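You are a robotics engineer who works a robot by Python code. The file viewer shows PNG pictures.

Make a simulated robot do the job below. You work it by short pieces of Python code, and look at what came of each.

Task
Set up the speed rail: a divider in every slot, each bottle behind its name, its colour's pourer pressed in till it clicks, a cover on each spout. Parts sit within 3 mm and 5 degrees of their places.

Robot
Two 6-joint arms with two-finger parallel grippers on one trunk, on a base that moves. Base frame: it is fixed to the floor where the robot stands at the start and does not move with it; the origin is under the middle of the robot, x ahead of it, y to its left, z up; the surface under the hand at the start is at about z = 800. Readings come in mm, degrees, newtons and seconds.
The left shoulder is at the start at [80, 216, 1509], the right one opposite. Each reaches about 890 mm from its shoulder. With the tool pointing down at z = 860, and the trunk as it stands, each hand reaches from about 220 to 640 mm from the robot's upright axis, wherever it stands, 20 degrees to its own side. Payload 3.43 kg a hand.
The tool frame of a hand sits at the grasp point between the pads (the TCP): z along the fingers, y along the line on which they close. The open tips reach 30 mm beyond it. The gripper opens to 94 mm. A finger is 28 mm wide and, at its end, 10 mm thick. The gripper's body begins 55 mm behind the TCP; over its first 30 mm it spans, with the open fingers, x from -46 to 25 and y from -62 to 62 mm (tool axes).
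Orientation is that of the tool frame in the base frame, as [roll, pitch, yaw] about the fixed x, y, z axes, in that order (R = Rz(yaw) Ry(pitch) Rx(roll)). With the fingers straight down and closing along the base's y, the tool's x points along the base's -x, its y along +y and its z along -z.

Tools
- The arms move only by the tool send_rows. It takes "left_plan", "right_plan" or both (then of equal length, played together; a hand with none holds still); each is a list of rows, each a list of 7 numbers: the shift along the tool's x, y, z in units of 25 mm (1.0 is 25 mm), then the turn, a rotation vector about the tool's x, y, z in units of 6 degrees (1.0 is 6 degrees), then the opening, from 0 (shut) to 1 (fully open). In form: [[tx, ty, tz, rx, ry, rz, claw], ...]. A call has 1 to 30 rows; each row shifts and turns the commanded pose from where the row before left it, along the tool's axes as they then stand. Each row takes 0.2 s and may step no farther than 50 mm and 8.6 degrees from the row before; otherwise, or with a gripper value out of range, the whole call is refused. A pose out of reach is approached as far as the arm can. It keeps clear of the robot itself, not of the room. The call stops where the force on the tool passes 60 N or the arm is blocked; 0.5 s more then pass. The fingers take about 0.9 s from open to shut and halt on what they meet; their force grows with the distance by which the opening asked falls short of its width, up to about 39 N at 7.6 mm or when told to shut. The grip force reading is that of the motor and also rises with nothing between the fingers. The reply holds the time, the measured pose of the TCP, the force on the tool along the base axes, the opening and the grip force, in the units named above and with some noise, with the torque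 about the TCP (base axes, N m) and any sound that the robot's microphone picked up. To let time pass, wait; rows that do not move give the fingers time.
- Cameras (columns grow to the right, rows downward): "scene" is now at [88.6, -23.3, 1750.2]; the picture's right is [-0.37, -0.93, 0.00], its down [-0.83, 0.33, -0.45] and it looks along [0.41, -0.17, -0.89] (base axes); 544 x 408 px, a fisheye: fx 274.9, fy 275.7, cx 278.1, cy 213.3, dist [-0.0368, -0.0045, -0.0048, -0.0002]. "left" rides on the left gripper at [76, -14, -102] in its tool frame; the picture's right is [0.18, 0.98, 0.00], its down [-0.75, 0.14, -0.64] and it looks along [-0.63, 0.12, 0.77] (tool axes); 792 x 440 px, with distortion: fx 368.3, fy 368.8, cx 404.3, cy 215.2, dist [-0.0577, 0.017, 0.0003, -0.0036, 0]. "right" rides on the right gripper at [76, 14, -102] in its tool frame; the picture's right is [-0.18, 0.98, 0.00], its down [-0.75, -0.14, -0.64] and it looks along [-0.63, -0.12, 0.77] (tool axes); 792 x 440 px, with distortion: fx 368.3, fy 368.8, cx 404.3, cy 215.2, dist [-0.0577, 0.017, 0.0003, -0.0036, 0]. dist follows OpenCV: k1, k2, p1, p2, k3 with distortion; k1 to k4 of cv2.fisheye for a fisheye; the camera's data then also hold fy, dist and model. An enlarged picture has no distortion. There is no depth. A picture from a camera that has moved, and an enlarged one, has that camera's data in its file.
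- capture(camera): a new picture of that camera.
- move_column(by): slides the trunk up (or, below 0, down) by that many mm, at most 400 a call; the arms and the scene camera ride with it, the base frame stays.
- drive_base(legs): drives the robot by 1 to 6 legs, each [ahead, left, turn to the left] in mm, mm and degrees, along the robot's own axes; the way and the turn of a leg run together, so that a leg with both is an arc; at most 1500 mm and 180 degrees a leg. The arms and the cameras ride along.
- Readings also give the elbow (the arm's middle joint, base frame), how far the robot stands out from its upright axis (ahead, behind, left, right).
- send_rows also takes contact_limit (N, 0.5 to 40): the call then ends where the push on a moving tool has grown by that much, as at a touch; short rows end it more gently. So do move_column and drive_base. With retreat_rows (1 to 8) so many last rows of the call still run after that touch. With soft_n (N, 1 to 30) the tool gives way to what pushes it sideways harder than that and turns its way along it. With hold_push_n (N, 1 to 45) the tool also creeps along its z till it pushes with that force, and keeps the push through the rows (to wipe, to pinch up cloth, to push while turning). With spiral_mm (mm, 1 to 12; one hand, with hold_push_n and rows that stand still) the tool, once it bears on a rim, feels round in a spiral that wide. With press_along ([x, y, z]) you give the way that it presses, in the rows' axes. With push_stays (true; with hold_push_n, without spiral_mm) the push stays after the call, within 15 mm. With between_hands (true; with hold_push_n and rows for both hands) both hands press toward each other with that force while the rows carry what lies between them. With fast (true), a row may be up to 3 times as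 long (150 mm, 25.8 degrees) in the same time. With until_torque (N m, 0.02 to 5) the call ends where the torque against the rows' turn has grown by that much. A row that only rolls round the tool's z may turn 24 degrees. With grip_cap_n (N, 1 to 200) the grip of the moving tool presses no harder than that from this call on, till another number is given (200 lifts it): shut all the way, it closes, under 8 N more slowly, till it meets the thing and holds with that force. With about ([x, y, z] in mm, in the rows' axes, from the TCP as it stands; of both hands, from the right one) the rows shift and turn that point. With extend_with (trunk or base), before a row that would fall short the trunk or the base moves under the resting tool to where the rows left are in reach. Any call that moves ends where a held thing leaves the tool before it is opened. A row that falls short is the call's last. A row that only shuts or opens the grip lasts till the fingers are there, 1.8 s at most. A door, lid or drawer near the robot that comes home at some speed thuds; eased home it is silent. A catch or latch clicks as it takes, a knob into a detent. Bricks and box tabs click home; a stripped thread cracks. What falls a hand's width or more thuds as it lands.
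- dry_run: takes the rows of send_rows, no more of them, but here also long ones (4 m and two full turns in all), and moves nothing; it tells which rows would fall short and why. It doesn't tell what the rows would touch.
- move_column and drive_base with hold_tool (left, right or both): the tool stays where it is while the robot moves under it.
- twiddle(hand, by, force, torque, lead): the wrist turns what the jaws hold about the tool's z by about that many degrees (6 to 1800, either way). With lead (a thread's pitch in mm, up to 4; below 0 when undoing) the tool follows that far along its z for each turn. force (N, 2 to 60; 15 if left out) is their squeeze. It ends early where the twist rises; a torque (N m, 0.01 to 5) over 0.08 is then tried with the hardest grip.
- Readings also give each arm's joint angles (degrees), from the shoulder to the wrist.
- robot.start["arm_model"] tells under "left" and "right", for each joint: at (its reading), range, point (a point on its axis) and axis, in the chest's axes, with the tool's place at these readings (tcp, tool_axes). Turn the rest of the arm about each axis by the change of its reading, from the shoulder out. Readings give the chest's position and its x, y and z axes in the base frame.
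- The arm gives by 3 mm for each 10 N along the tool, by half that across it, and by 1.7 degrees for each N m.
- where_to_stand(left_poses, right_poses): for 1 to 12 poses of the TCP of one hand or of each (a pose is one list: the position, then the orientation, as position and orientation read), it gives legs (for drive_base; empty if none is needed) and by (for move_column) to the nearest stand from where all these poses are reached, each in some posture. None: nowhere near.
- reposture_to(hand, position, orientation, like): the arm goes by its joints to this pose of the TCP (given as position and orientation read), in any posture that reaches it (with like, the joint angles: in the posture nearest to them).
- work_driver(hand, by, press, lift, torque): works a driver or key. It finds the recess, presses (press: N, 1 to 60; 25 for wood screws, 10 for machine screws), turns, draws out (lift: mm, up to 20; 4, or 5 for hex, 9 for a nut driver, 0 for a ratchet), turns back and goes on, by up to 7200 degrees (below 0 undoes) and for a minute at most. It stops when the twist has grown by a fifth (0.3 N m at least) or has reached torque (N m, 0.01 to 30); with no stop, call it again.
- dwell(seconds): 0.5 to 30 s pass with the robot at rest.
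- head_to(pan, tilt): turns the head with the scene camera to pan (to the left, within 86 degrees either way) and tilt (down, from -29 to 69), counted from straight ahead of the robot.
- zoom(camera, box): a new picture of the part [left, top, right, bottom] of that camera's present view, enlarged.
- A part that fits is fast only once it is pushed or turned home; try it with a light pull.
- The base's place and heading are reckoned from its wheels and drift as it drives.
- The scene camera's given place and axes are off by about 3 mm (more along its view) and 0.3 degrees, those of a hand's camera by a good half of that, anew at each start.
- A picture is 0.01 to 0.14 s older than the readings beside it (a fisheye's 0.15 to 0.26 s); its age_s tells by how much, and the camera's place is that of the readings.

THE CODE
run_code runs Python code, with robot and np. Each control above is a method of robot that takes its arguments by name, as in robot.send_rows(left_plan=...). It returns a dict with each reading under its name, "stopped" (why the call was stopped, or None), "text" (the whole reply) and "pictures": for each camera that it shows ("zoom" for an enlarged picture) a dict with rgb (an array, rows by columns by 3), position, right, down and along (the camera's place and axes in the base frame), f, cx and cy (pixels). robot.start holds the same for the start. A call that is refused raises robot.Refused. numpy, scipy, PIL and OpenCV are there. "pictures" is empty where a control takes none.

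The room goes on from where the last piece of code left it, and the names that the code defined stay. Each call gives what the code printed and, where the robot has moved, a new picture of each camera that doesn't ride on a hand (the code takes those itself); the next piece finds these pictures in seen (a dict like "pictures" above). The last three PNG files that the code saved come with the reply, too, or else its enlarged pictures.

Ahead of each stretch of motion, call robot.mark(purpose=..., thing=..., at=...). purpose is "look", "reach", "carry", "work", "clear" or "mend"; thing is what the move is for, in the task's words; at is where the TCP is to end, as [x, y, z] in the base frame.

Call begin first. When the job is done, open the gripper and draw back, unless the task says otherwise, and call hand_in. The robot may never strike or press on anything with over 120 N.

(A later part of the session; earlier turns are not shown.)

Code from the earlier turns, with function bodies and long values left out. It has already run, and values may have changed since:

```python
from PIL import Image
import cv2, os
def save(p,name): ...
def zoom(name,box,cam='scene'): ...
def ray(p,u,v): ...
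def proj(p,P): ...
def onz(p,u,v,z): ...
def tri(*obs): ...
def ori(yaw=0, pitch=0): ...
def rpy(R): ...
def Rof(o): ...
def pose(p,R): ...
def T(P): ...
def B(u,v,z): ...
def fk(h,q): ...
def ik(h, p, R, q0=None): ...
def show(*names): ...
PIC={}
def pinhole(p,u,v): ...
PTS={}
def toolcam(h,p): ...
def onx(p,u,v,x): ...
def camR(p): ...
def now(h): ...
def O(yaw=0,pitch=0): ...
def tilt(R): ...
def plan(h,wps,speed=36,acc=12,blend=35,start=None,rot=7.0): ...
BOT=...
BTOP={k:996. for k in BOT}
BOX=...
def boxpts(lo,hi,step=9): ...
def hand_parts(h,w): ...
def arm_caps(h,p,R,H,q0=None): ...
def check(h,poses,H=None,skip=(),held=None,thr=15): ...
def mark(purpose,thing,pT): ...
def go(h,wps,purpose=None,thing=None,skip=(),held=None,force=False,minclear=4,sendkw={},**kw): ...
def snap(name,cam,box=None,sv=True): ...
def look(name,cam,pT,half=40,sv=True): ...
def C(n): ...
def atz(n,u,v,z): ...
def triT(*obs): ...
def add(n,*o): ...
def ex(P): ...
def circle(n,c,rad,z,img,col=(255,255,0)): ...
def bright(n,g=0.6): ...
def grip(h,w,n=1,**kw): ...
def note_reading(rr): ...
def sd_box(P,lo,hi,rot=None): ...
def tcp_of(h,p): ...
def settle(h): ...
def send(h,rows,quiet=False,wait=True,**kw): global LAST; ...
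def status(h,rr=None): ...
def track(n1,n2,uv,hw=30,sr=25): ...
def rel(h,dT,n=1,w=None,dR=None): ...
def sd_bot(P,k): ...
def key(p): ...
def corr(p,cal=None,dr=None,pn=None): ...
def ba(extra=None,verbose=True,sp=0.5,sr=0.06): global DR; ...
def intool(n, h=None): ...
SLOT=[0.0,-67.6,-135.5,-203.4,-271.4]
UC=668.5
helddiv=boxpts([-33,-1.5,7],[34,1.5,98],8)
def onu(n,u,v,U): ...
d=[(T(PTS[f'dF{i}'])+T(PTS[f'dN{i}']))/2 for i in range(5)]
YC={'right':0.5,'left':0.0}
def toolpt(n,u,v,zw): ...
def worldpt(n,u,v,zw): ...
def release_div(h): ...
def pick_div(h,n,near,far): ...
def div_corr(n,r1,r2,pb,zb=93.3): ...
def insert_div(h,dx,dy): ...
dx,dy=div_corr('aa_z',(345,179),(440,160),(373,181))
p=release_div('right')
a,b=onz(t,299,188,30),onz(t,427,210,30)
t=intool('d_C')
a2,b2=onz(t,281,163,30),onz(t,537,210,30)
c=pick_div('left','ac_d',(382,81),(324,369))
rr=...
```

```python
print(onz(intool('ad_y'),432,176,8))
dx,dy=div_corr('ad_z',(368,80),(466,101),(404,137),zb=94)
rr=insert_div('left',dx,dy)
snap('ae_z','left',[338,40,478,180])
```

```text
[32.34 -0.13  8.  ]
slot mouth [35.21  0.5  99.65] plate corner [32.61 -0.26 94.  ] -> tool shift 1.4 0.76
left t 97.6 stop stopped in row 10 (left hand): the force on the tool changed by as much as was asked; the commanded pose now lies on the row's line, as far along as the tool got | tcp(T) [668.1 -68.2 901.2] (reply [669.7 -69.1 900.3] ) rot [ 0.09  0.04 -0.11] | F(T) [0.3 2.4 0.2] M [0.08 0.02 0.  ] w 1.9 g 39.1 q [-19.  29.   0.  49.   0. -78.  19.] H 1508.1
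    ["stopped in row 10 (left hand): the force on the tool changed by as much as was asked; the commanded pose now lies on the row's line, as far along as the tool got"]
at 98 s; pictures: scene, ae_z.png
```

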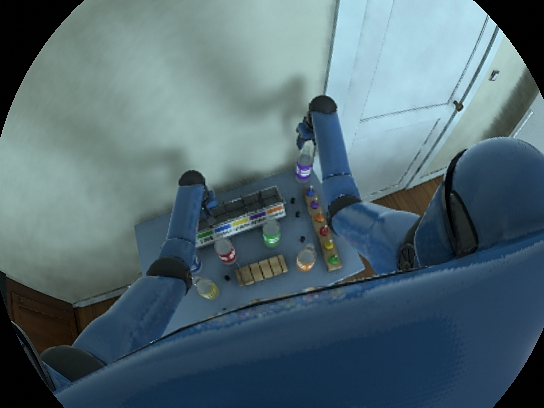

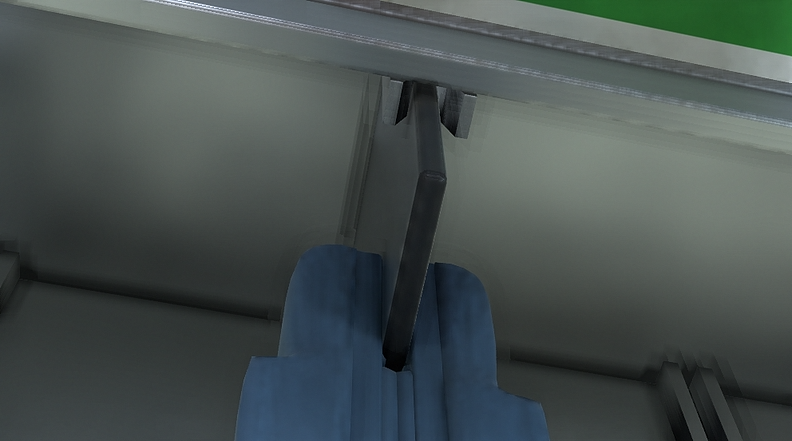

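```python
BOX['d2']=([635,SLOT[1]-2,800],[702,SLOT[1]+2,893])
p=release_div('left')
rr=go('left',[((p[0],p[1],965),),((590,-25,978),),((480,-30,978),),((d[0][0],d[0][1],970),O(-1,0)),((d[0][0],d[0][1],930),O(-1,0),22)],'reach','divider',skip=(('finger','d2'),('finger','rail')),blend=30)
look('af_d','left',(438,-105,885),45)
```

```text
rows 14 close: {('finger', 'divs'): (10.4, 13)} | ik err 0.0 q6 min -103.5 q4 53.0 109.0 q7 17.0 39.0
left t 101.6 stop None | tcp(T) [ 438.5 -109.5  927.7] (reply [ 439.4 -109.9  928.4] ) rot [-0.2  -0.15 -0.98] | F(T) [ 0.6  0.5 -0.7] M [ 0.03 -0.01 -0.04] w 21.6 g 0.0 q [-39.  -5.   0.  99.   0. -94.  38.] H 1508.2
at 102 s; pictures: scene, af_d.png
```

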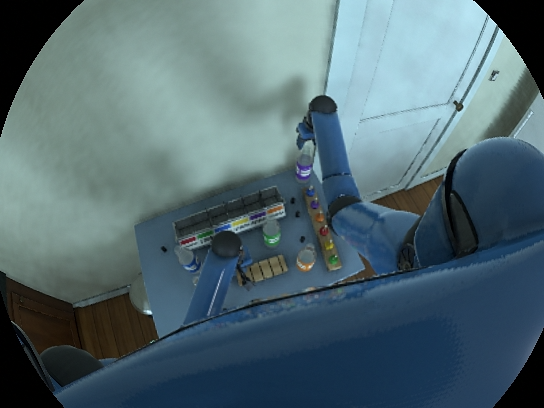

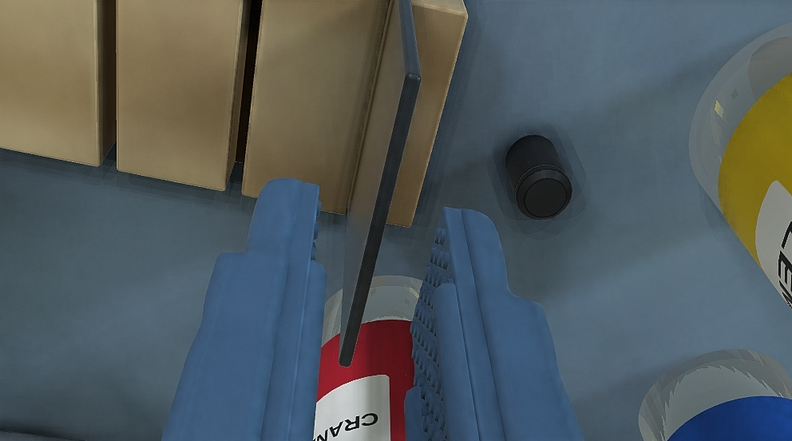

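```python
c=pick_div('left','af_d',(413,76),(345,365))
mark('carry','divider',(UC,SLOT[0],973))
rr=send('left',rel('left',(0,0,18),2),contact_limit=8)
assert rr['stopped'] is None and 0.5<rr['left_width']<4
BOX['divs']=([-33,-88,800],[33,88,821],((435.8,-179.4),-2.4))
rr=go('left',[((c[0],c[1]+3,985),),((465,-35,995),O(-.1,0)),((590,-20,1000),),((UC,SLOT[0],1000),O(-.1,0)),((UC,SLOT[0],972),)],held=helddiv,skip=(('held','table'),('held','rail'),('held','divs')),blend=30)
snap('ag_z','left',[346,5,478,79]); snap('ag_y','left',[338,40,478,180])
```

```text
divider [ 437.54 -108.93  893.31] yaw -2.29
 rows 3 close: {} | ik err 0.0 q6 min -92.9 q4 95.0 98.0 q7 37.0 38.0
left t 102.8 stop None | tcp(T) [ 437.9 -108.8  902.1] (reply [ 438.8 -110.3  902.1] ) rot [-0.14 -0.18 -2.18] | F(T) [-0.4 -0.2 -0.3] M [0.02 0.01 0.02] w 15.8 g 0.1 q [-39.  -4.   0.  94.   0. -90.  37.] H 1508.2
left t 103.6 stop None | tcp(T) [ 437.6 -108.6  903. ] (reply [ 438.9 -110.1  901.9] ) rot [ 0.01 -0.08 -2.71] | F(T) [-0.4  1.3  0.1] M [0.03 0.02 0.  ] w 2.1 g 39.0 q [-39.  -4.   0.  94.  -0. -90.  37.] H 1508.2
left t 104.7 stop None | tcp(T) [ 438.2 -110.3  918.8] (reply [ 438.4 -109.5  919.8] ) rot [-0.06 -0.16 -2.71] | F(T) [-0.2  0.8 -0.1] M [ 0.03 -0.02 -0.01] w 1.7 g 38.6 q [-40.  -5.   0.  98.   0. -93.  37.] H 1508.2
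 rows 13 close: {('held', 'sign'): (12.0, 12)} | ik err 0.0 q6 min -106.8 q4 73.0 113.0 q7 11.0 37.0
left t 107.7 stop None | tcp(T) [667.    2.5 972.4] (reply [666.3   2.  972.7] ) rot [-0.12 -0.06  0.03] | F(T) [ 0.   0.6 -0.1] M [0.01 0.02 0.02] w 1.7 g 38.8 q [-11.  22.   0.  73.   0. -95.  11.] H 1508.2
at 108 s; pictures: scene, ag_z.png, ag_y.png
```

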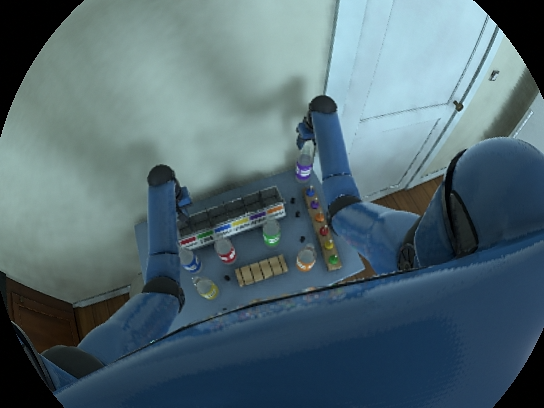

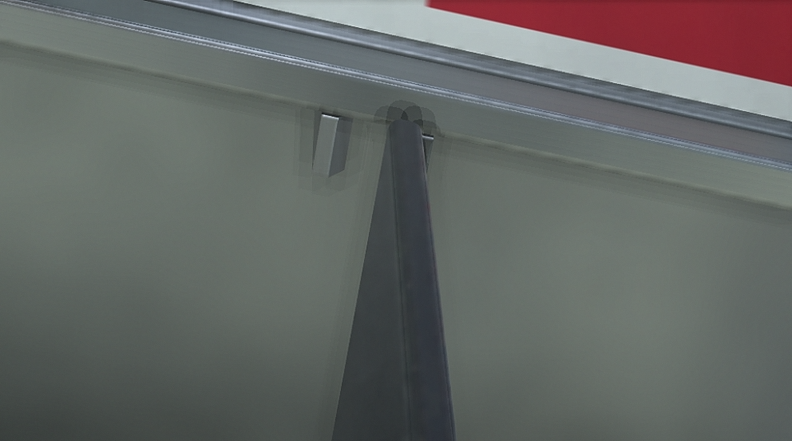

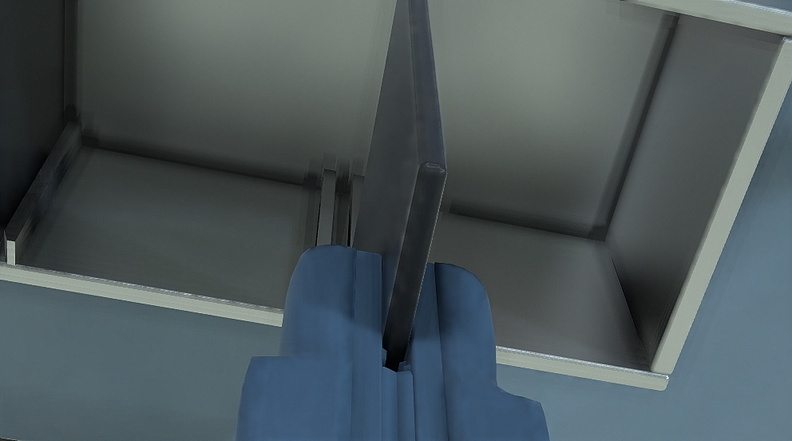

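```python
print(onz(intool('ag_y'),433,168,9.5))
dx,dy=div_corr('ag_z',(330,115),(427,135),(406,122),zb=95.3)
rr=insert_div('left',dx,dy)
snap('ah_z','left',[338,40,478,180])
```

```text
[32.59 -0.03  9.5 ]
slot mouth [ 31.59  -2.2  101.17] plate corner [33.51 -0.24 95.3 ] -> tool shift -3.12 -1.95
left t 111.6 stop stopped in row 10 (left hand): the force on the tool changed by as much as was asked; the commanded pose now lies on the row's line, as far along as the tool got | tcp(T) [670.5   0.4 903.4] (reply [669.7  -0.2 903.2] ) rot [-0.12 -0.02  0.02] | F(T) [-0.6  0.1  0. ] M [ 0.03  0.01 -0.05] w 1.7 g 38.8 q [-11.  25.   0.  56.   0. -81.  11.] H 1508.2
    ["stopped in row 10 (left hand): the force on the tool changed by as much as was asked; the commanded pose now lies on the row's line, as far along as the tool got"]
at 112 s; pictures: scene, ah_z.png
```

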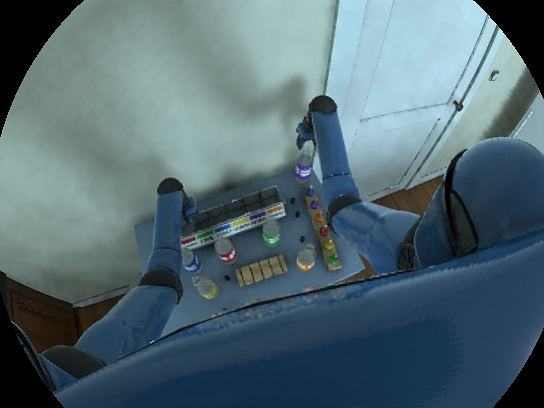

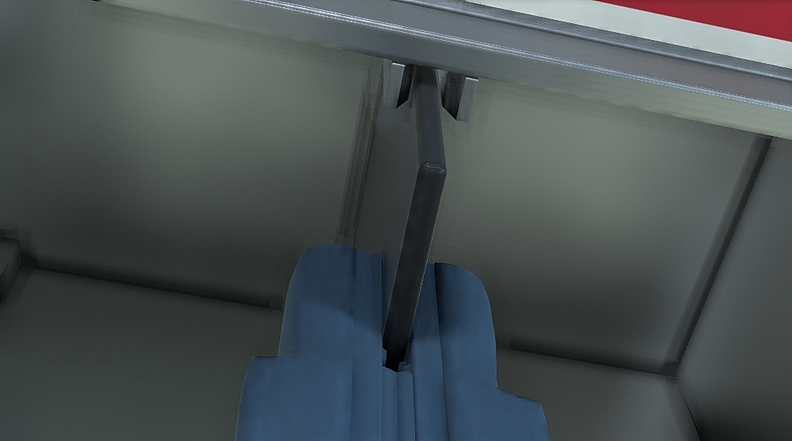

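```python
BOX['d1']=([635,SLOT[0]-2,800],[702,SLOT[0]+2,893])
def fitcirc(n,pts,z,rad=None):
    def one(z):
        P=np.array([worldpt(n,*p,z)[:2] for p in pts]); A=np.c_[2*P,np.ones(len(P))]; s=np.linalg.lstsq(A,(P**2).sum(1),rcond=None)[0]; r=np.sqrt(s[2]+s[0]**2+s[1]**2)
        return s[:2],r,np.abs(np.linalg.norm(P-s[:2],axis=1)-r).max()
    c,r,e=one(z); print('circle',c,'r',round(r,2),'res',round(e,2)); return c
fitcirc('ac_b',[(326,256),(465,251),(394,199),(397,308)],996.2); fitcirc('ac_b',[(340,256),(451,251),(395,209),(397,297)],996.2)
PB=10
def neck_tcp(c,z=983.,pitch=PB): s,cs=np.sin(np.radians(pitch)),np.cos(np.radians(pitch)); return np.array([c[0]-17*s,c[1],z+17*cs])
p=release_div('left'); g=neck_tcp(BOT['cran'])
rr=go('left',[((p[0],p[1],1000),O(0,3),30),((600,-40,1055),O(0,8),44),(g+[0,0,45],O(0,PB),48)],'reach','cranberry bottle',skip=(('finger','d1'),('finger','rail')),blend=40)
look('ai_b','left',(*BOT['cran'],990),35); look('ai_s','scene',(668,-135,870),190)
```

```text
circle [ 738.89 -473.18] r 14.01 res 0.06
circle [ 738.42 -473.11] r 11.22 res 0.1
 rows 11 close: {} | ik err 0.0 q6 min -106.8 q4 60.0 112.0 q7 11.0 29.0
left t 115.3 stop None | tcp(T) [ 524.7  -87.8 1045.6] (reply [ 527.   -89.  1045.7] ) rot [ -0.02 -10.11   0.14] | F(T) [-0.8 -1.  -0.6] M [-0.01  0.01 -0.02] w 48.0 g 0.1 q [ -31.    3.    0.  112.   -6. -106.   30.] H 1508.2
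at 115 s; pictures: scene, ai_b.png, ai_s.png
```

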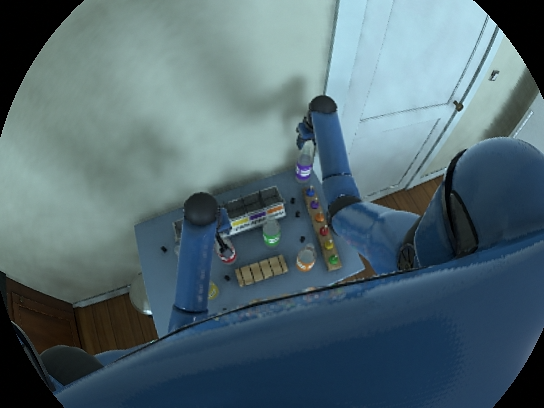

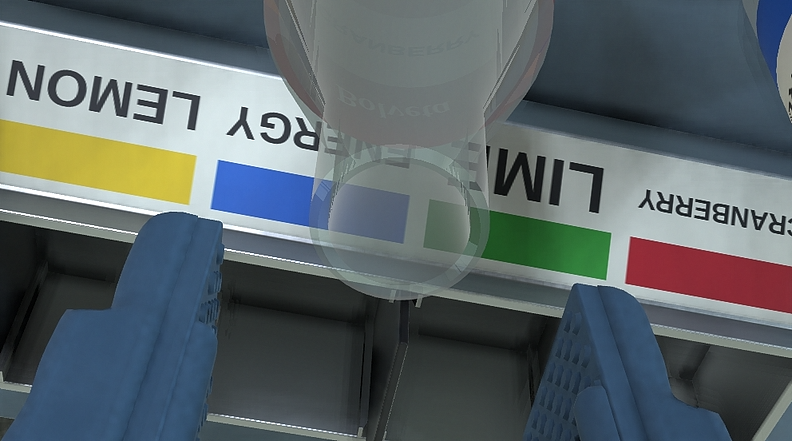

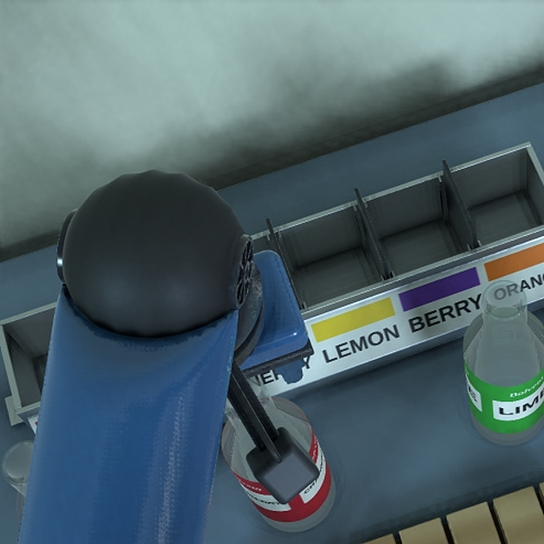

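```python
def grab_bottle(h,k,c,pitch=PB):
    g=neck_tcp(c,pitch=pitch); BOT[k]=list(c)
    go(h,[(g,None,40)],'reach',k+' bottle',speed=20,acc=10,skip=(('finger',k),))
    rr=grip(h,0,grip_cap_n=200); return rr
c=fitcirc('ai_b',[(309,222),(490,222),(400,144),(400,301)],996.2)
rr=grab_bottle('left','cran',c)
look('aj_b','left',(*c,975),45)
```

```text
circle [525.35 -87.31] r 14.21 res 0.05
 rows 4 close: {} | ik err 0.0 q6 min -104.6 q4 107.0 112.0 q7 30.0 31.0
left t 116.4 stop None | tcp(T) [523.8 -87.9 997.8] (reply [524.9 -88.  998.6] ) rot [ -0.   -10.2    0.19] | F(T) [-0.2 -0.3 -0.1] M [-0.02  0.01  0.03] w 40.9 g 0.1 q [-32.   1.   0. 106.  -5. -98.  31.] H 1508.2
left t 117.2 stop None | tcp(T) [523.9 -87.8 997.4] (reply [525.  -88.  998.3] ) rot [ -0.01 -10.19   0.19] | F(T) [-0.7 -1.   0. ] M [-0.02 -0.04 -0.02] w 28.2 g 38.4 q [-32.   1.   0. 106.  -5. -98.  31.] H 1508.2
at 117 s; pictures: scene, aj_b.png
```

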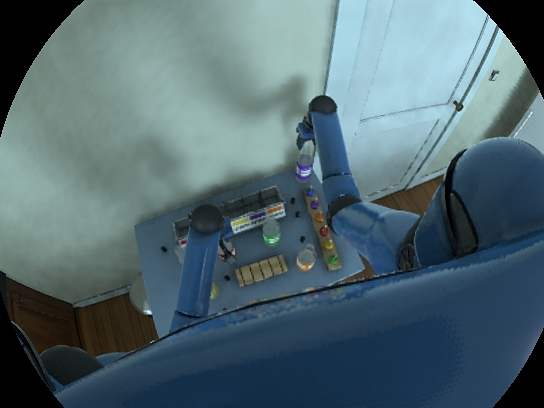

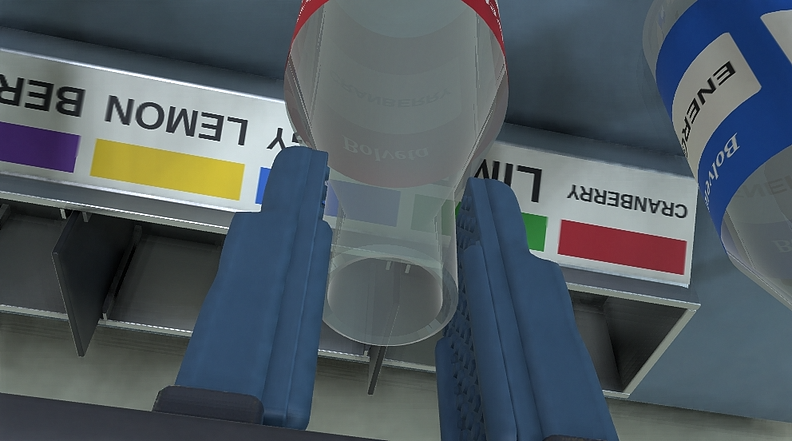

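```python
def fit_world(n,pts,z):
    P=np.array([atz(n,*p,z)[:2] for p in pts]); A=np.c_[2*P,np.ones(len(P))]; s=np.linalg.lstsq(A,(P**2).sum(1),rcond=None)[0]; return s[:2].round(2),np.sqrt(s[2]+s[0]**2+s[1]**2).round(2)
for z in (994,996.2,998): fitcirc('aj_b',[(385,345),(388,246),(458,297),(335,267)],z)
def crop(im,box,s=3): return cv2.resize(im[box[1]:box[3],box[0]:box[2]],None,fx=s,fy=s,interpolation=cv2.INTER_CUBIC)
def ovl(n,circs,box,s=3,g=.7):
    im=np.ascontiguousarray(crop(bright(n,g),box,s))
    for c,rad,z,col in circs:
        a=np.linspace(0,2*np.pi,48); uv=proj(C(n),np.array([B(c[0]+rad*np.cos(t),c[1]+rad*np.sin(t),z) for t in a]))
        for q in (uv-box[:2]+.5)*s-.5: cv2.circle(im,(int(round(q[0]*16)),int(round(q[1]*16))),14,col,-1,cv2.LINE_AA,4)
    return im
cc=T(PTS['crantop']); Y=(255,255,0);Rd=(255,0,0)
Image.fromarray(ovl('b_sC',[(cc,14,996.2,Y),(cc,29,801,Y)],[360,320,544,544],4)).save('o1.png')
Image.fromarray(ovl('aj_b',[(cc,14,996.2,Y),(c,14,996.2,Rd),(cc,29,897,Y),(c,29,897,Rd)],[250,0,550,380],2)).save('o2.png')
cc=T(PTS['orangetop']); Image.fromarray(ovl('a_pour',[(cc,14,996.2,Y),(cc,29,801,Y)],[60,270,260,520],4)).save('o3.png')
```

```text
circle [528.13 -86.98] r 13.71 res 0.47
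circle [525.82 -87.32] r 13.38 res 0.46
circle [523.93 -87.6 ] r 13.11 res 0.45
at 117 s; pictures: o1.png, o2.png, o3.png
```

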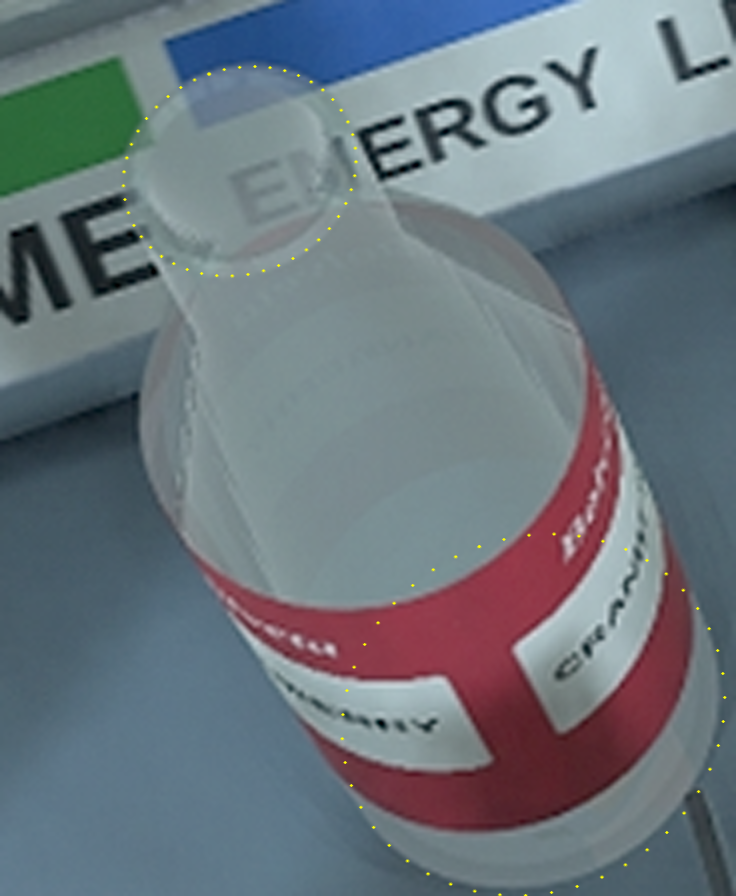

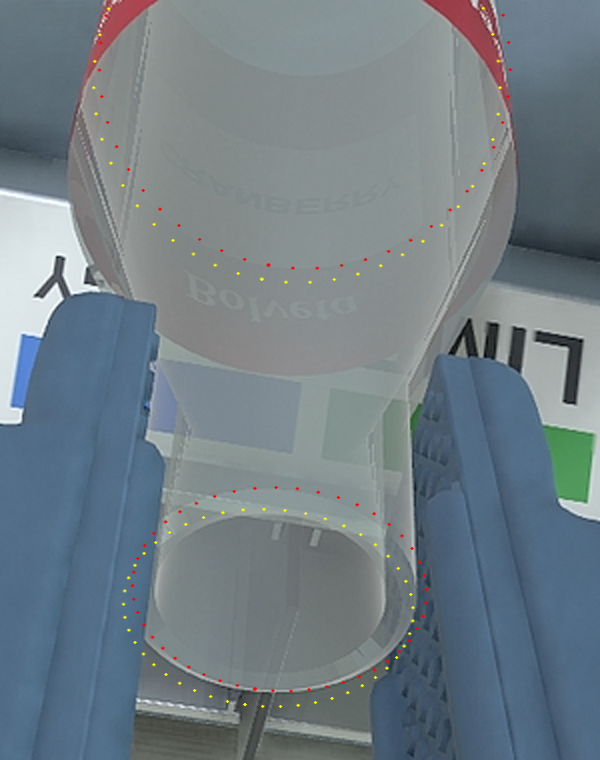

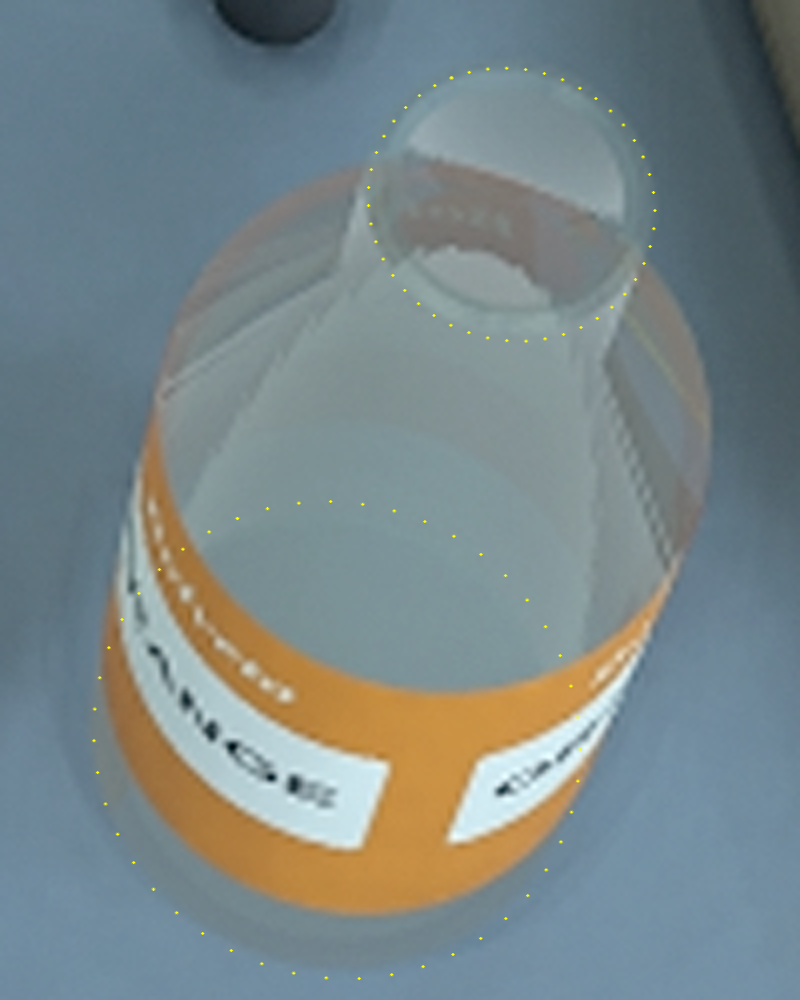

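```python
BAY=dict(cran=34.2,lime=-33.8,energy=-101.6,lemon=-169.5,berry=-237.4,orange=-305.4)
def held_bottle(h,c):
    p,R=now(h); a=np.linspace(0,2*np.pi,24,endpoint=False)
    P=np.array([B(c[0]+r*np.cos(t),c[1]+r*np.sin(t),z) for z,r in [(z,28.7) for z in np.linspace(801,925,12)]+[(945,22),(970,14)] for t in a]+[B(c[0]+r*np.cos(t),c[1]+r*np.sin(t),801) for r in (10,20) for t in a])
    return (P-p)@R
hb=held_bottle('left',(527,-87.6)); del BOT['cran']
g=np.array([UC-3,BAY['cran'],1102])
rr=go('left',[((526,-85,1060),),((560,-55,1100),),((625,30,1105),),(g,)],'carry','cranberry bottle',held=hb,skip=(('held','table'),),speed=26,acc=6,blend=40)
snap('ak_L','left'); look('ak_s','scene',(668,30,900),110)
```

```text
rows 15 close: {('held', 'd1'): (13.1, 14)} | ik err 0.0 q6 min -114.4 q4 101.0 116.0 q7 8.0 31.0
left t 121.0 stop None | tcp(T) [ 666.3   36.  1101.5] (reply [ 667.4   34.6 1103.8] ) rot [-0.08 -9.97  0.11] | F(T) [ 0.  -0.4 -2.5] M [0.02 0.02 0.03] w 28.2 g 38.2 q [  -8.   20.    0.  100.   -2. -110.    8.] H 1508.2
at 121 s; pictures: scene, ak_L.png, ak_s.png
```

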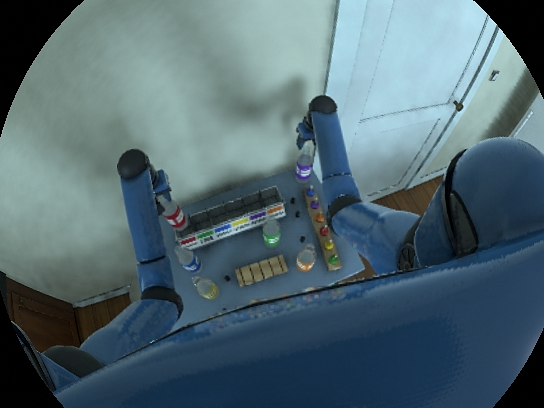

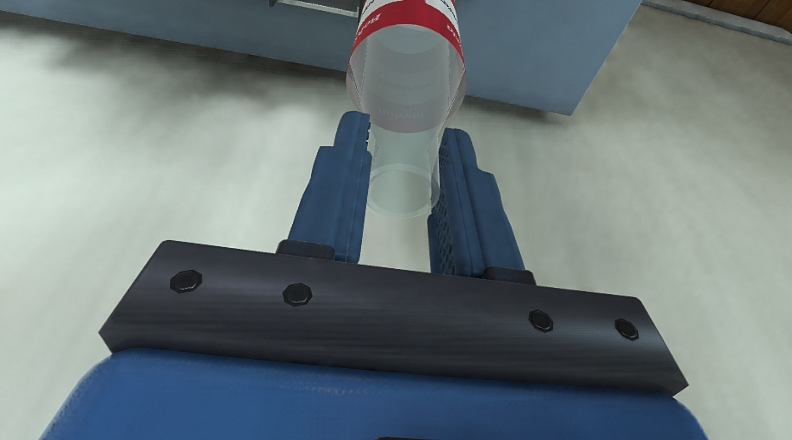

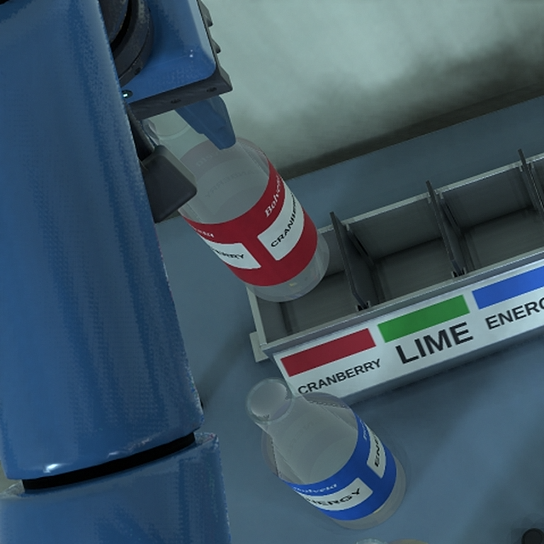

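```python
def ovl2(n,circs=(),pts=(),box=None,s=2,g=.7):
    Hh,Ww=PIC[n]['rgb'].shape[:2]; box=box or [0,0,Ww,Hh]
    im=ovl(n,circs,box,s,g)
    for P in pts:
        q=(proj(C(n),B(*P))-box[:2]+.5)*s-.5; cv2.circle(im,(int(round(q[0]*16)),int(round(q[1]*16))),28,(0,255,255),-1,cv2.LINE_AA,4)
    return im
RAILPTS=[(706,71.6,871.2),(631.5,71.6,871.2),(705.6,-342.8,871.2),(631,-342.8,871.2)]+[(u,v,892.7) for v in SLOT for u in (636,701.2)]
look('ak_t','scene',(668,25,900),70,sv=False)
Image.fromarray(ovl2('ak_t',[((669.5,35.3),28,906,Y)],RAILPTS,s=2)).save('o1.png')
look('ak_b','left',(669,35,1080),45)
print(PIC['ak_b']['f'],PIC['ak_b']['cx'],PIC['ak_b']['cy'],PIC['aj_b']['f'],PIC['aj_b']['cx'],PIC['aj_b']['cy'])
```

```text
685.2 401.2 332.5 683.0 392.2 339.9
at 121 s; pictures: o1.png, ak_b.png
```

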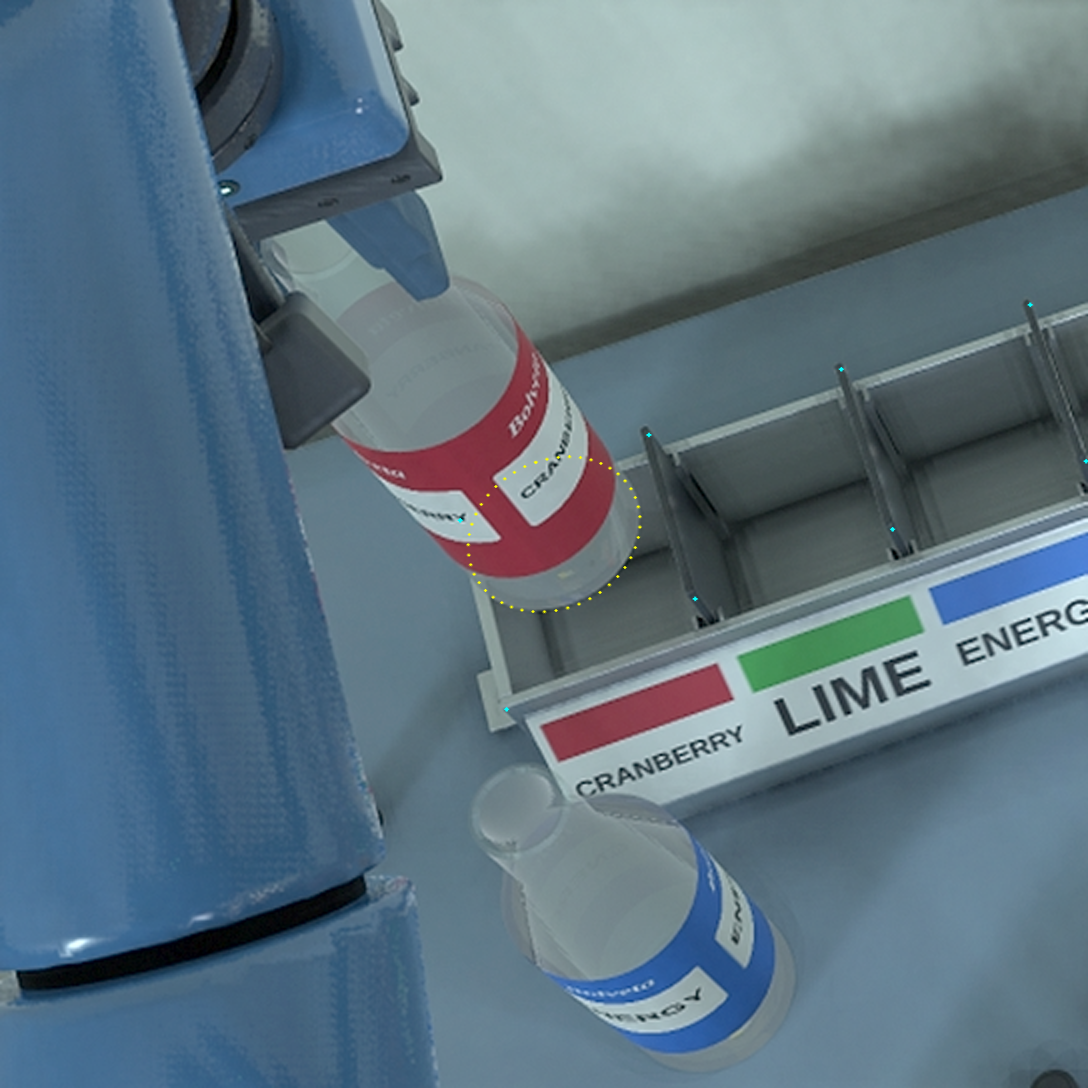

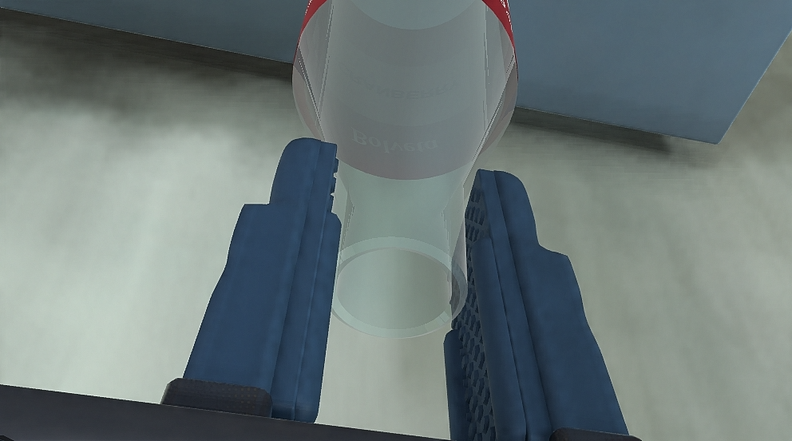

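```python
mark('carry','cranberry bottle',(UC-3,BAY['cran'],1003))
rr=send('left',rel('left',(-1,-1,-12))+rel('left',(0,0,-95),8),contact_limit=5)
look('al_t','scene',(668,25,900),70,sv=False); snap('al_L','left',[250,0,560,172])
Image.fromarray(ovl2('al_t',[((UC,BAY['cran']),14,1001,Y),((UC,BAY['cran']),28.5,871,Rd),((UC,BAY['cran']),28.5,917,Y)],RAILPTS,s=2)).save('o1.png')
```

```text
left t 125.9 stop stopped in row 9 (left hand): the force on the tool changed by as much as was asked; the commanded pose now lies on the row's line, as far along as the tool got | tcp(T) [ 666.3   35.3 1003.6] (reply [ 667.3   34.1 1004.3] ) rot [ 0.01 -9.92  0.26] | F(T) [0.4 0.9 0. ] M [ 0.01  0.03 -0.05] w 28.2 g 39.4 q [ -8.  15.   0.  88.  -1. -94.   8.] H 1508.4
    ["stopped in row 9 (left hand): the force on the tool changed by as much as was asked; the commanded pose now lies on the row's line, as far along as the tool got"]
at 126 s; pictures: scene, al_L.png, o1.png
```

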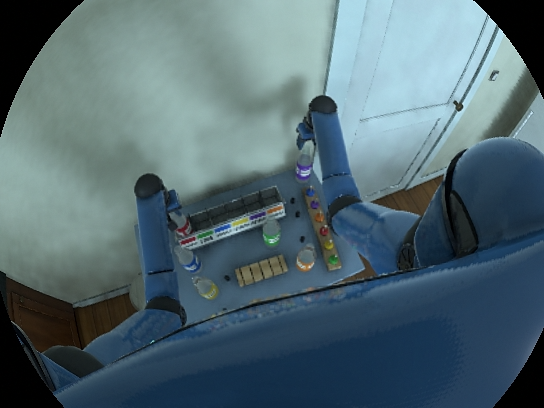

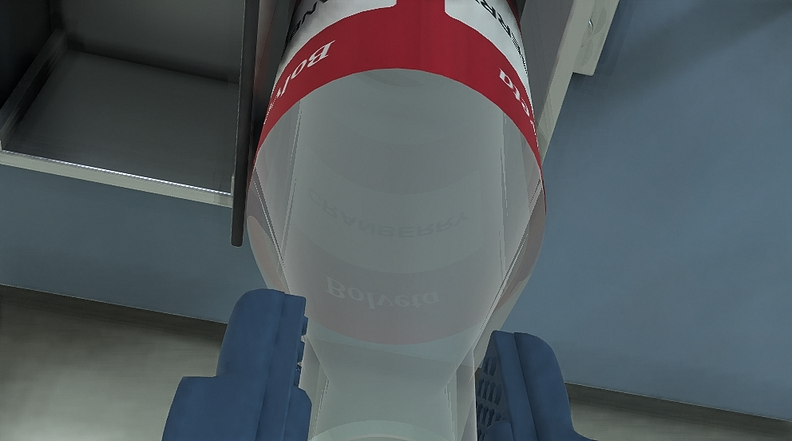

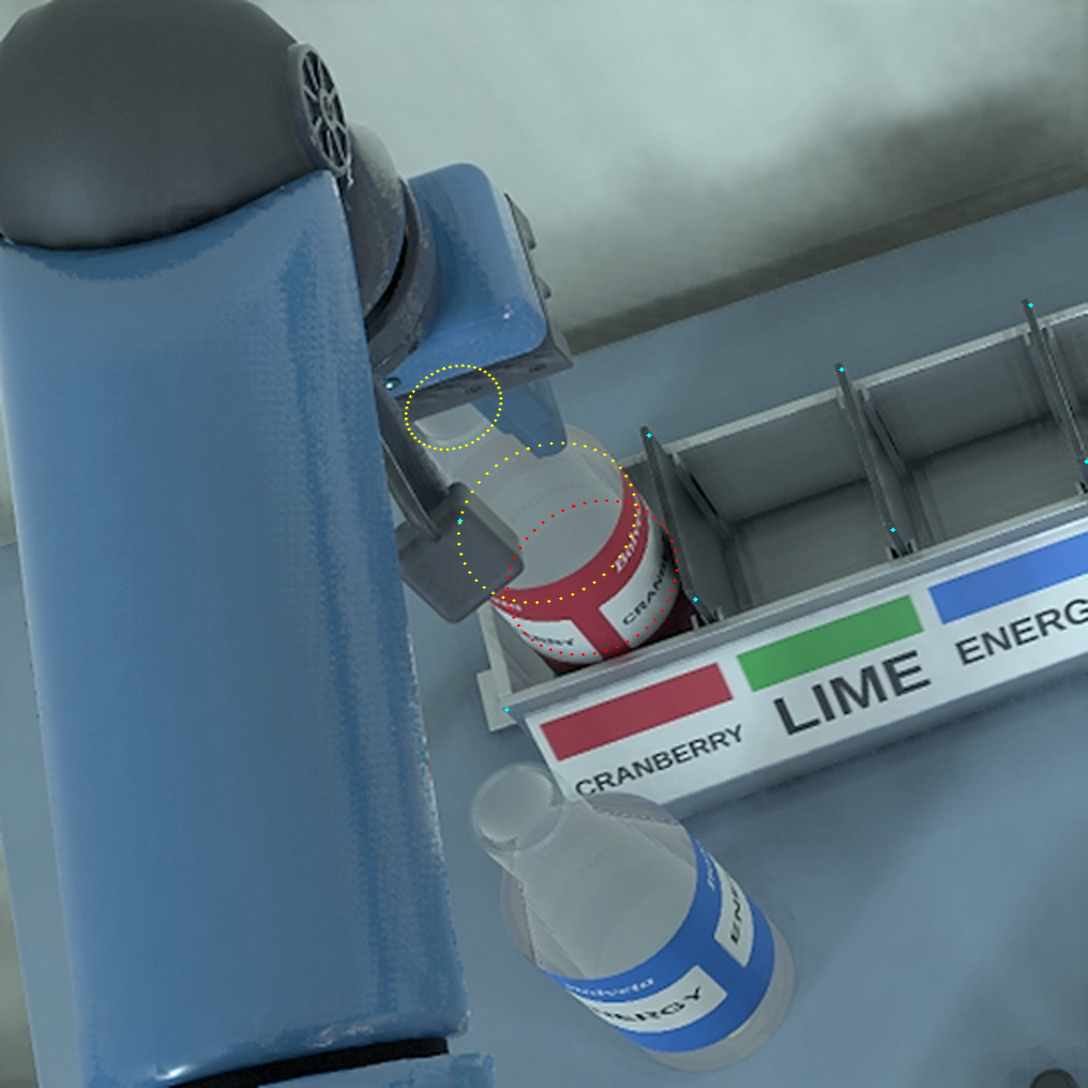

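```python
print('divider corner',worldpt('al_L',237,245,892.7),'rib',worldpt('al_L',3,150,871.2),'wall',worldpt('al_L',120,172,871.2))
for z in (918,921,924,927): print(z,end=' '); fitcirc('al_L',[(400,68),(246,215),(547,205),(390,344),(300,103),(500,108)],z)
for z in (918,921,924,927): print(z,fit_world('al_t',[(495/2,587/2),(530/2,588/2),(570/2,575/2),(605/2,545/2),(622/2,500/2),(620/2,465/2),(570/2,427/2)],z), atz('al_t',646/2,429/2,892.7))
```

```text
divider corner [703.09   0.86 892.7 ] rib [702.14 -61.04 871.2 ] wall [702.11 -32.07 871.2 ]
918 circle [675.01  36.06] r 31.05 res 0.4
921 circle [673.28  35.81] r 30.52 res 0.39
924 circle [671.55  35.56] r 29.99 res 0.38
927 circle [669.82  35.31] r 29.45 res 0.38
918 (array([675.21,  37.14]), np.float64(29.71)) [703.48   0.19 892.7 ]
921 (array([673.48,  36.5 ]), np.float64(29.61)) [703.48   0.19 892.7 ]
924 (array([671.76,  35.86]), np.float64(29.5)) [703.48   0.19 892.7 ]
927 (array([670.03,  35.21]), np.float64(29.39)) [703.48   0.19 892.7 ]
at 126 s; pictures: none, as the robot has not moved
```

```python
rr=send('left',rel('left',(-0.5,-0.3,2))+rel('left',(-0.9,-0.4,0))+rel('left',(0,0,-5),2),contact_limit=4)
def release_bottle(h,k):
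    p=T(now(h)[0]); mark('clear',k+' bottle',(p[0],p[1],1050))
    send(h,rel(h,(0,0,0),1,w=46),quiet=True,wait=False); BOT[k]=[UC,BAY[k]]; BTOP[k]=1002; return p
def sd_bot(P,k):
    c=BOT[k]; rr=np.hypot(P[:,0]-c[0],P[:,1]-c[1]); dz=6 if c[0]>640 and c[0]<700 else 0; zs=np.r_[np.linspace(800,996+dz,60),np.linspace(996+dz,max(BTOP[k],996+dz),14)]
    rad=np.interp(zs-dz,[800,925,970,996,996.1,1008,1008.1],[29.5,29.5,14,14,17,17,8])
    return np.sqrt(np.maximum(rr[:,None]-rad,0)**2+(P[:,2:3]-zs)**2).min(1)
p=release_bottle('left','cran'); snap('am_L','left',[250,0,560,172])
g=neck_tcp(BOT['lime'])
rr=go('left',[((p[0]-2,p[1],1060),),((g[0]+10,g[1]+20,1062),),(g+[0,0,45],O(0,PB),48)],'reach','lime bottle',skip=(('finger','cran'),),blend=25)
look('am_b','left',(*BOT['lime'],960),60); look('am_s','scene',(640,0,900),110)
```

```text
left t 127.5 stop stopped in row 4 (left hand): the force on the tool changed by as much as was asked; the commanded pose now lies on the row's line, as far along as the tool got | tcp(T) [ 663.4   32.2 1003.4] (reply [ 665.1   32.8 1004. ] ) rot [ -0.07 -10.     0.17] | F(T) [ 0.3 -0.4 -1.8] M [0.01 0.02 0.  ] w 28.2 g 38.6 q [ -8.  15.   0.  88.  -1. -94.   8.] H 1508.4
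    ["stopped in row 4 (left hand): the force on the tool changed by as much as was asked; the commanded pose now lies on the row's line, as far along as the tool got"]
 rows 13 close: {} | ik err 0.0 q6 min -105.6 q4 89.0 101.0 q7 8.0 47.0
left t 131.6 stop None | tcp(T) [ 529.4 -257.8 1045.4] (reply [ 530.2 -258.8 1047.2] ) rot [ 0.12 -9.92 -0.14] | F(T) [-0.7  0.4 -0.7] M [-0.06  0.   -0.01] w 48.2 g 0.1 q [ -49.   20.    0.   89.   -8. -102.   47.] H 1509.3
at 132 s; pictures: scene, am_L.png, am_b.png, am_s.png
```

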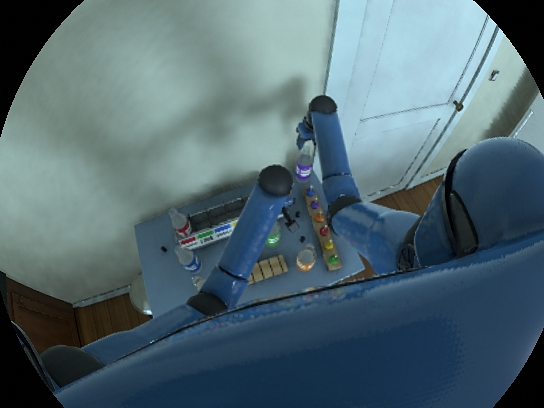

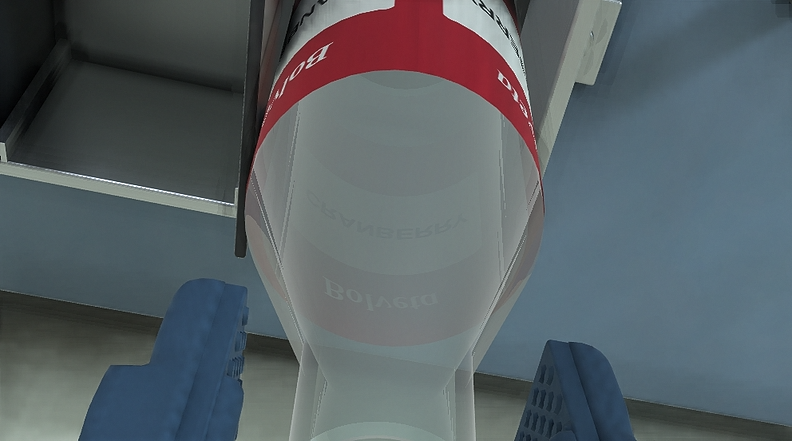

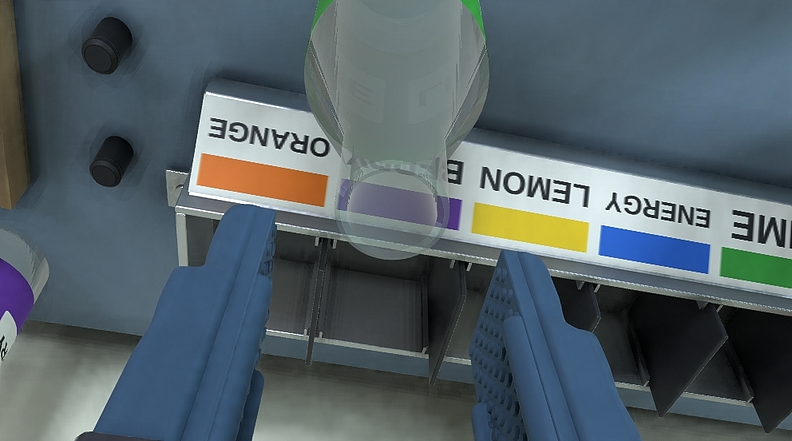

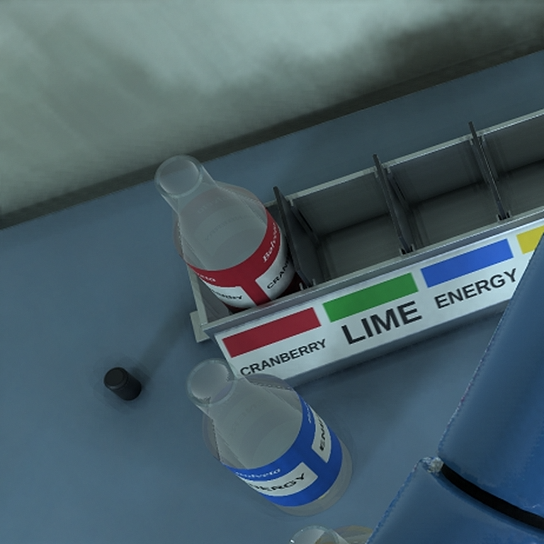

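```python
print('wall',worldpt('am_L',120,183,871.2),'div',worldpt('am_L',241,256,894.5)); fitcirc('am_L',[(400,70),(245,215),(545,205),(390,345),(300,104),(499,109)],927)
print('scene mouth',atz('am_s',178,176,1001.5),'energy',atz('am_s',210,382,995.5))
c1=fitcirc('am_b',[(336,215),(450,215),(393,261),(393,167)],995.5); c2=fitcirc('am_b',[(305,75),(490,75),(395,165),(330,132),(465,135)],921); print(BOT['lime'])
print('B',worldpt('am_b',101,54,827.4),'A',worldpt('am_b',106,174,827.4))
```

```text
wall [701.71 -33.83 871.2 ] div [701.32   0.49 894.5 ]
circle [666.69  33.42] r 29.36 res 0.41
scene mouth [ 667.59   33.79 1001.5 ] energy [538.36  45.16 995.5 ]
circle [ 530.93 -256.08] r 13.76 res 0.3
circle [ 530.71 -256.09] r 29.35 res 0.47
[np.float64(531.6574846569285), np.float64(-256.65334971057064)]
B [ 585.85 -383.45  827.4 ] A [ 648.1  -389.82  827.4 ]
at 132 s; pictures: none, as the robot has not moved
```

```python
UC=668.3
for k in ('d1','d2','d3','d4','d5'): BOX[k][1][2]=894.5
BOT['energy']=[538.4,45.2]
def carry_bottle(h,k,c,via,pitch=PB):
    hb=held_bottle(h,c); del BOT[k]; off=17*np.sin(np.radians(pitch))
    g=np.array([UC-off,BAY[k],1105])
    rr=go(h,[(v,) for v in via]+[(g,)],'carry',k+' bottle',held=hb,skip=(('held','table'),),speed=26,acc=6,blend=40)
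    return g
c=(c1+c2)/2
rr=grab_bottle('left','lime',c); assert 26<rr['left_width']<30
snap('an_0','left',[250,0,560,172],sv=False)
g=carry_bottle('left','lime',c,[(c[0]-2,c[1]+2,1060),(565,-200,1105),(650,-65,1108)])
snap('an_1','left',[250,0,560,172]); look('an_t','scene',(668,-30,900),70,sv=False)
p=T(now('left')[0]); Image.fromarray(ovl2('an_t',[((p[0]+3,p[1]),28.5,p[2]-198,Y)],RAILPTS,s=2)).save('o1.png')
```

```text
rows 4 close: {} | ik err 0.0 q6 min -100.8 q4 83.0 88.0 q7 47.0 48.0
left t 133.3 stop None | tcp(T) [ 526.5 -255.3 1000.3] (reply [ 527.9 -256.5 1000.9] ) rot [ 0.08 -9.85 -0.16] | F(T) [-1.6  0.3 -0.2] M [-0.04 -0.    0.01] w 44.1 g 0.0 q [-49.  18.   0.  83.  -8. -95.  48.] H 1509.3
left t 134.5 stop None | tcp(T) [ 526.8 -254.7 1001.1] (reply [ 528.3 -256.4 1000.8] ) rot [ 0.18 -9.67 -0.15] | F(T) [-1.  -1.1  1. ] M [-0.05  0.05 -0.01] w 27.7 g 39.2 q [-49.  18.   0.  83.  -7. -95.  48.] H 1509.3
 rows 17 close: {('held', 'd3'): (11.9, 9), ('held', 'd2'): (10.6, 16), ('held', 'd1'): (11.4, 16), ('held', 'cran'): (11.2, 16)} | ik err 0.0 q6 min -112.2 q4 84.0 101.0 q7 15.0 48.0
left t 139.0 stop None | tcp(T) [ 665.4  -34.2 1102.8] (reply [ 665.1  -35.3 1102.1] ) rot [ 0.25 -9.88 -0.16] | F(T) [ 0.1 -0.1 -3.5] M [ 0.03 -0.02 -0.02] w 27.7 g 38.8 q [ -17.   22.    0.   97.   -3. -109.   15.] H 1509.3
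at 139 s; pictures: scene, an_1.png, o1.png
```

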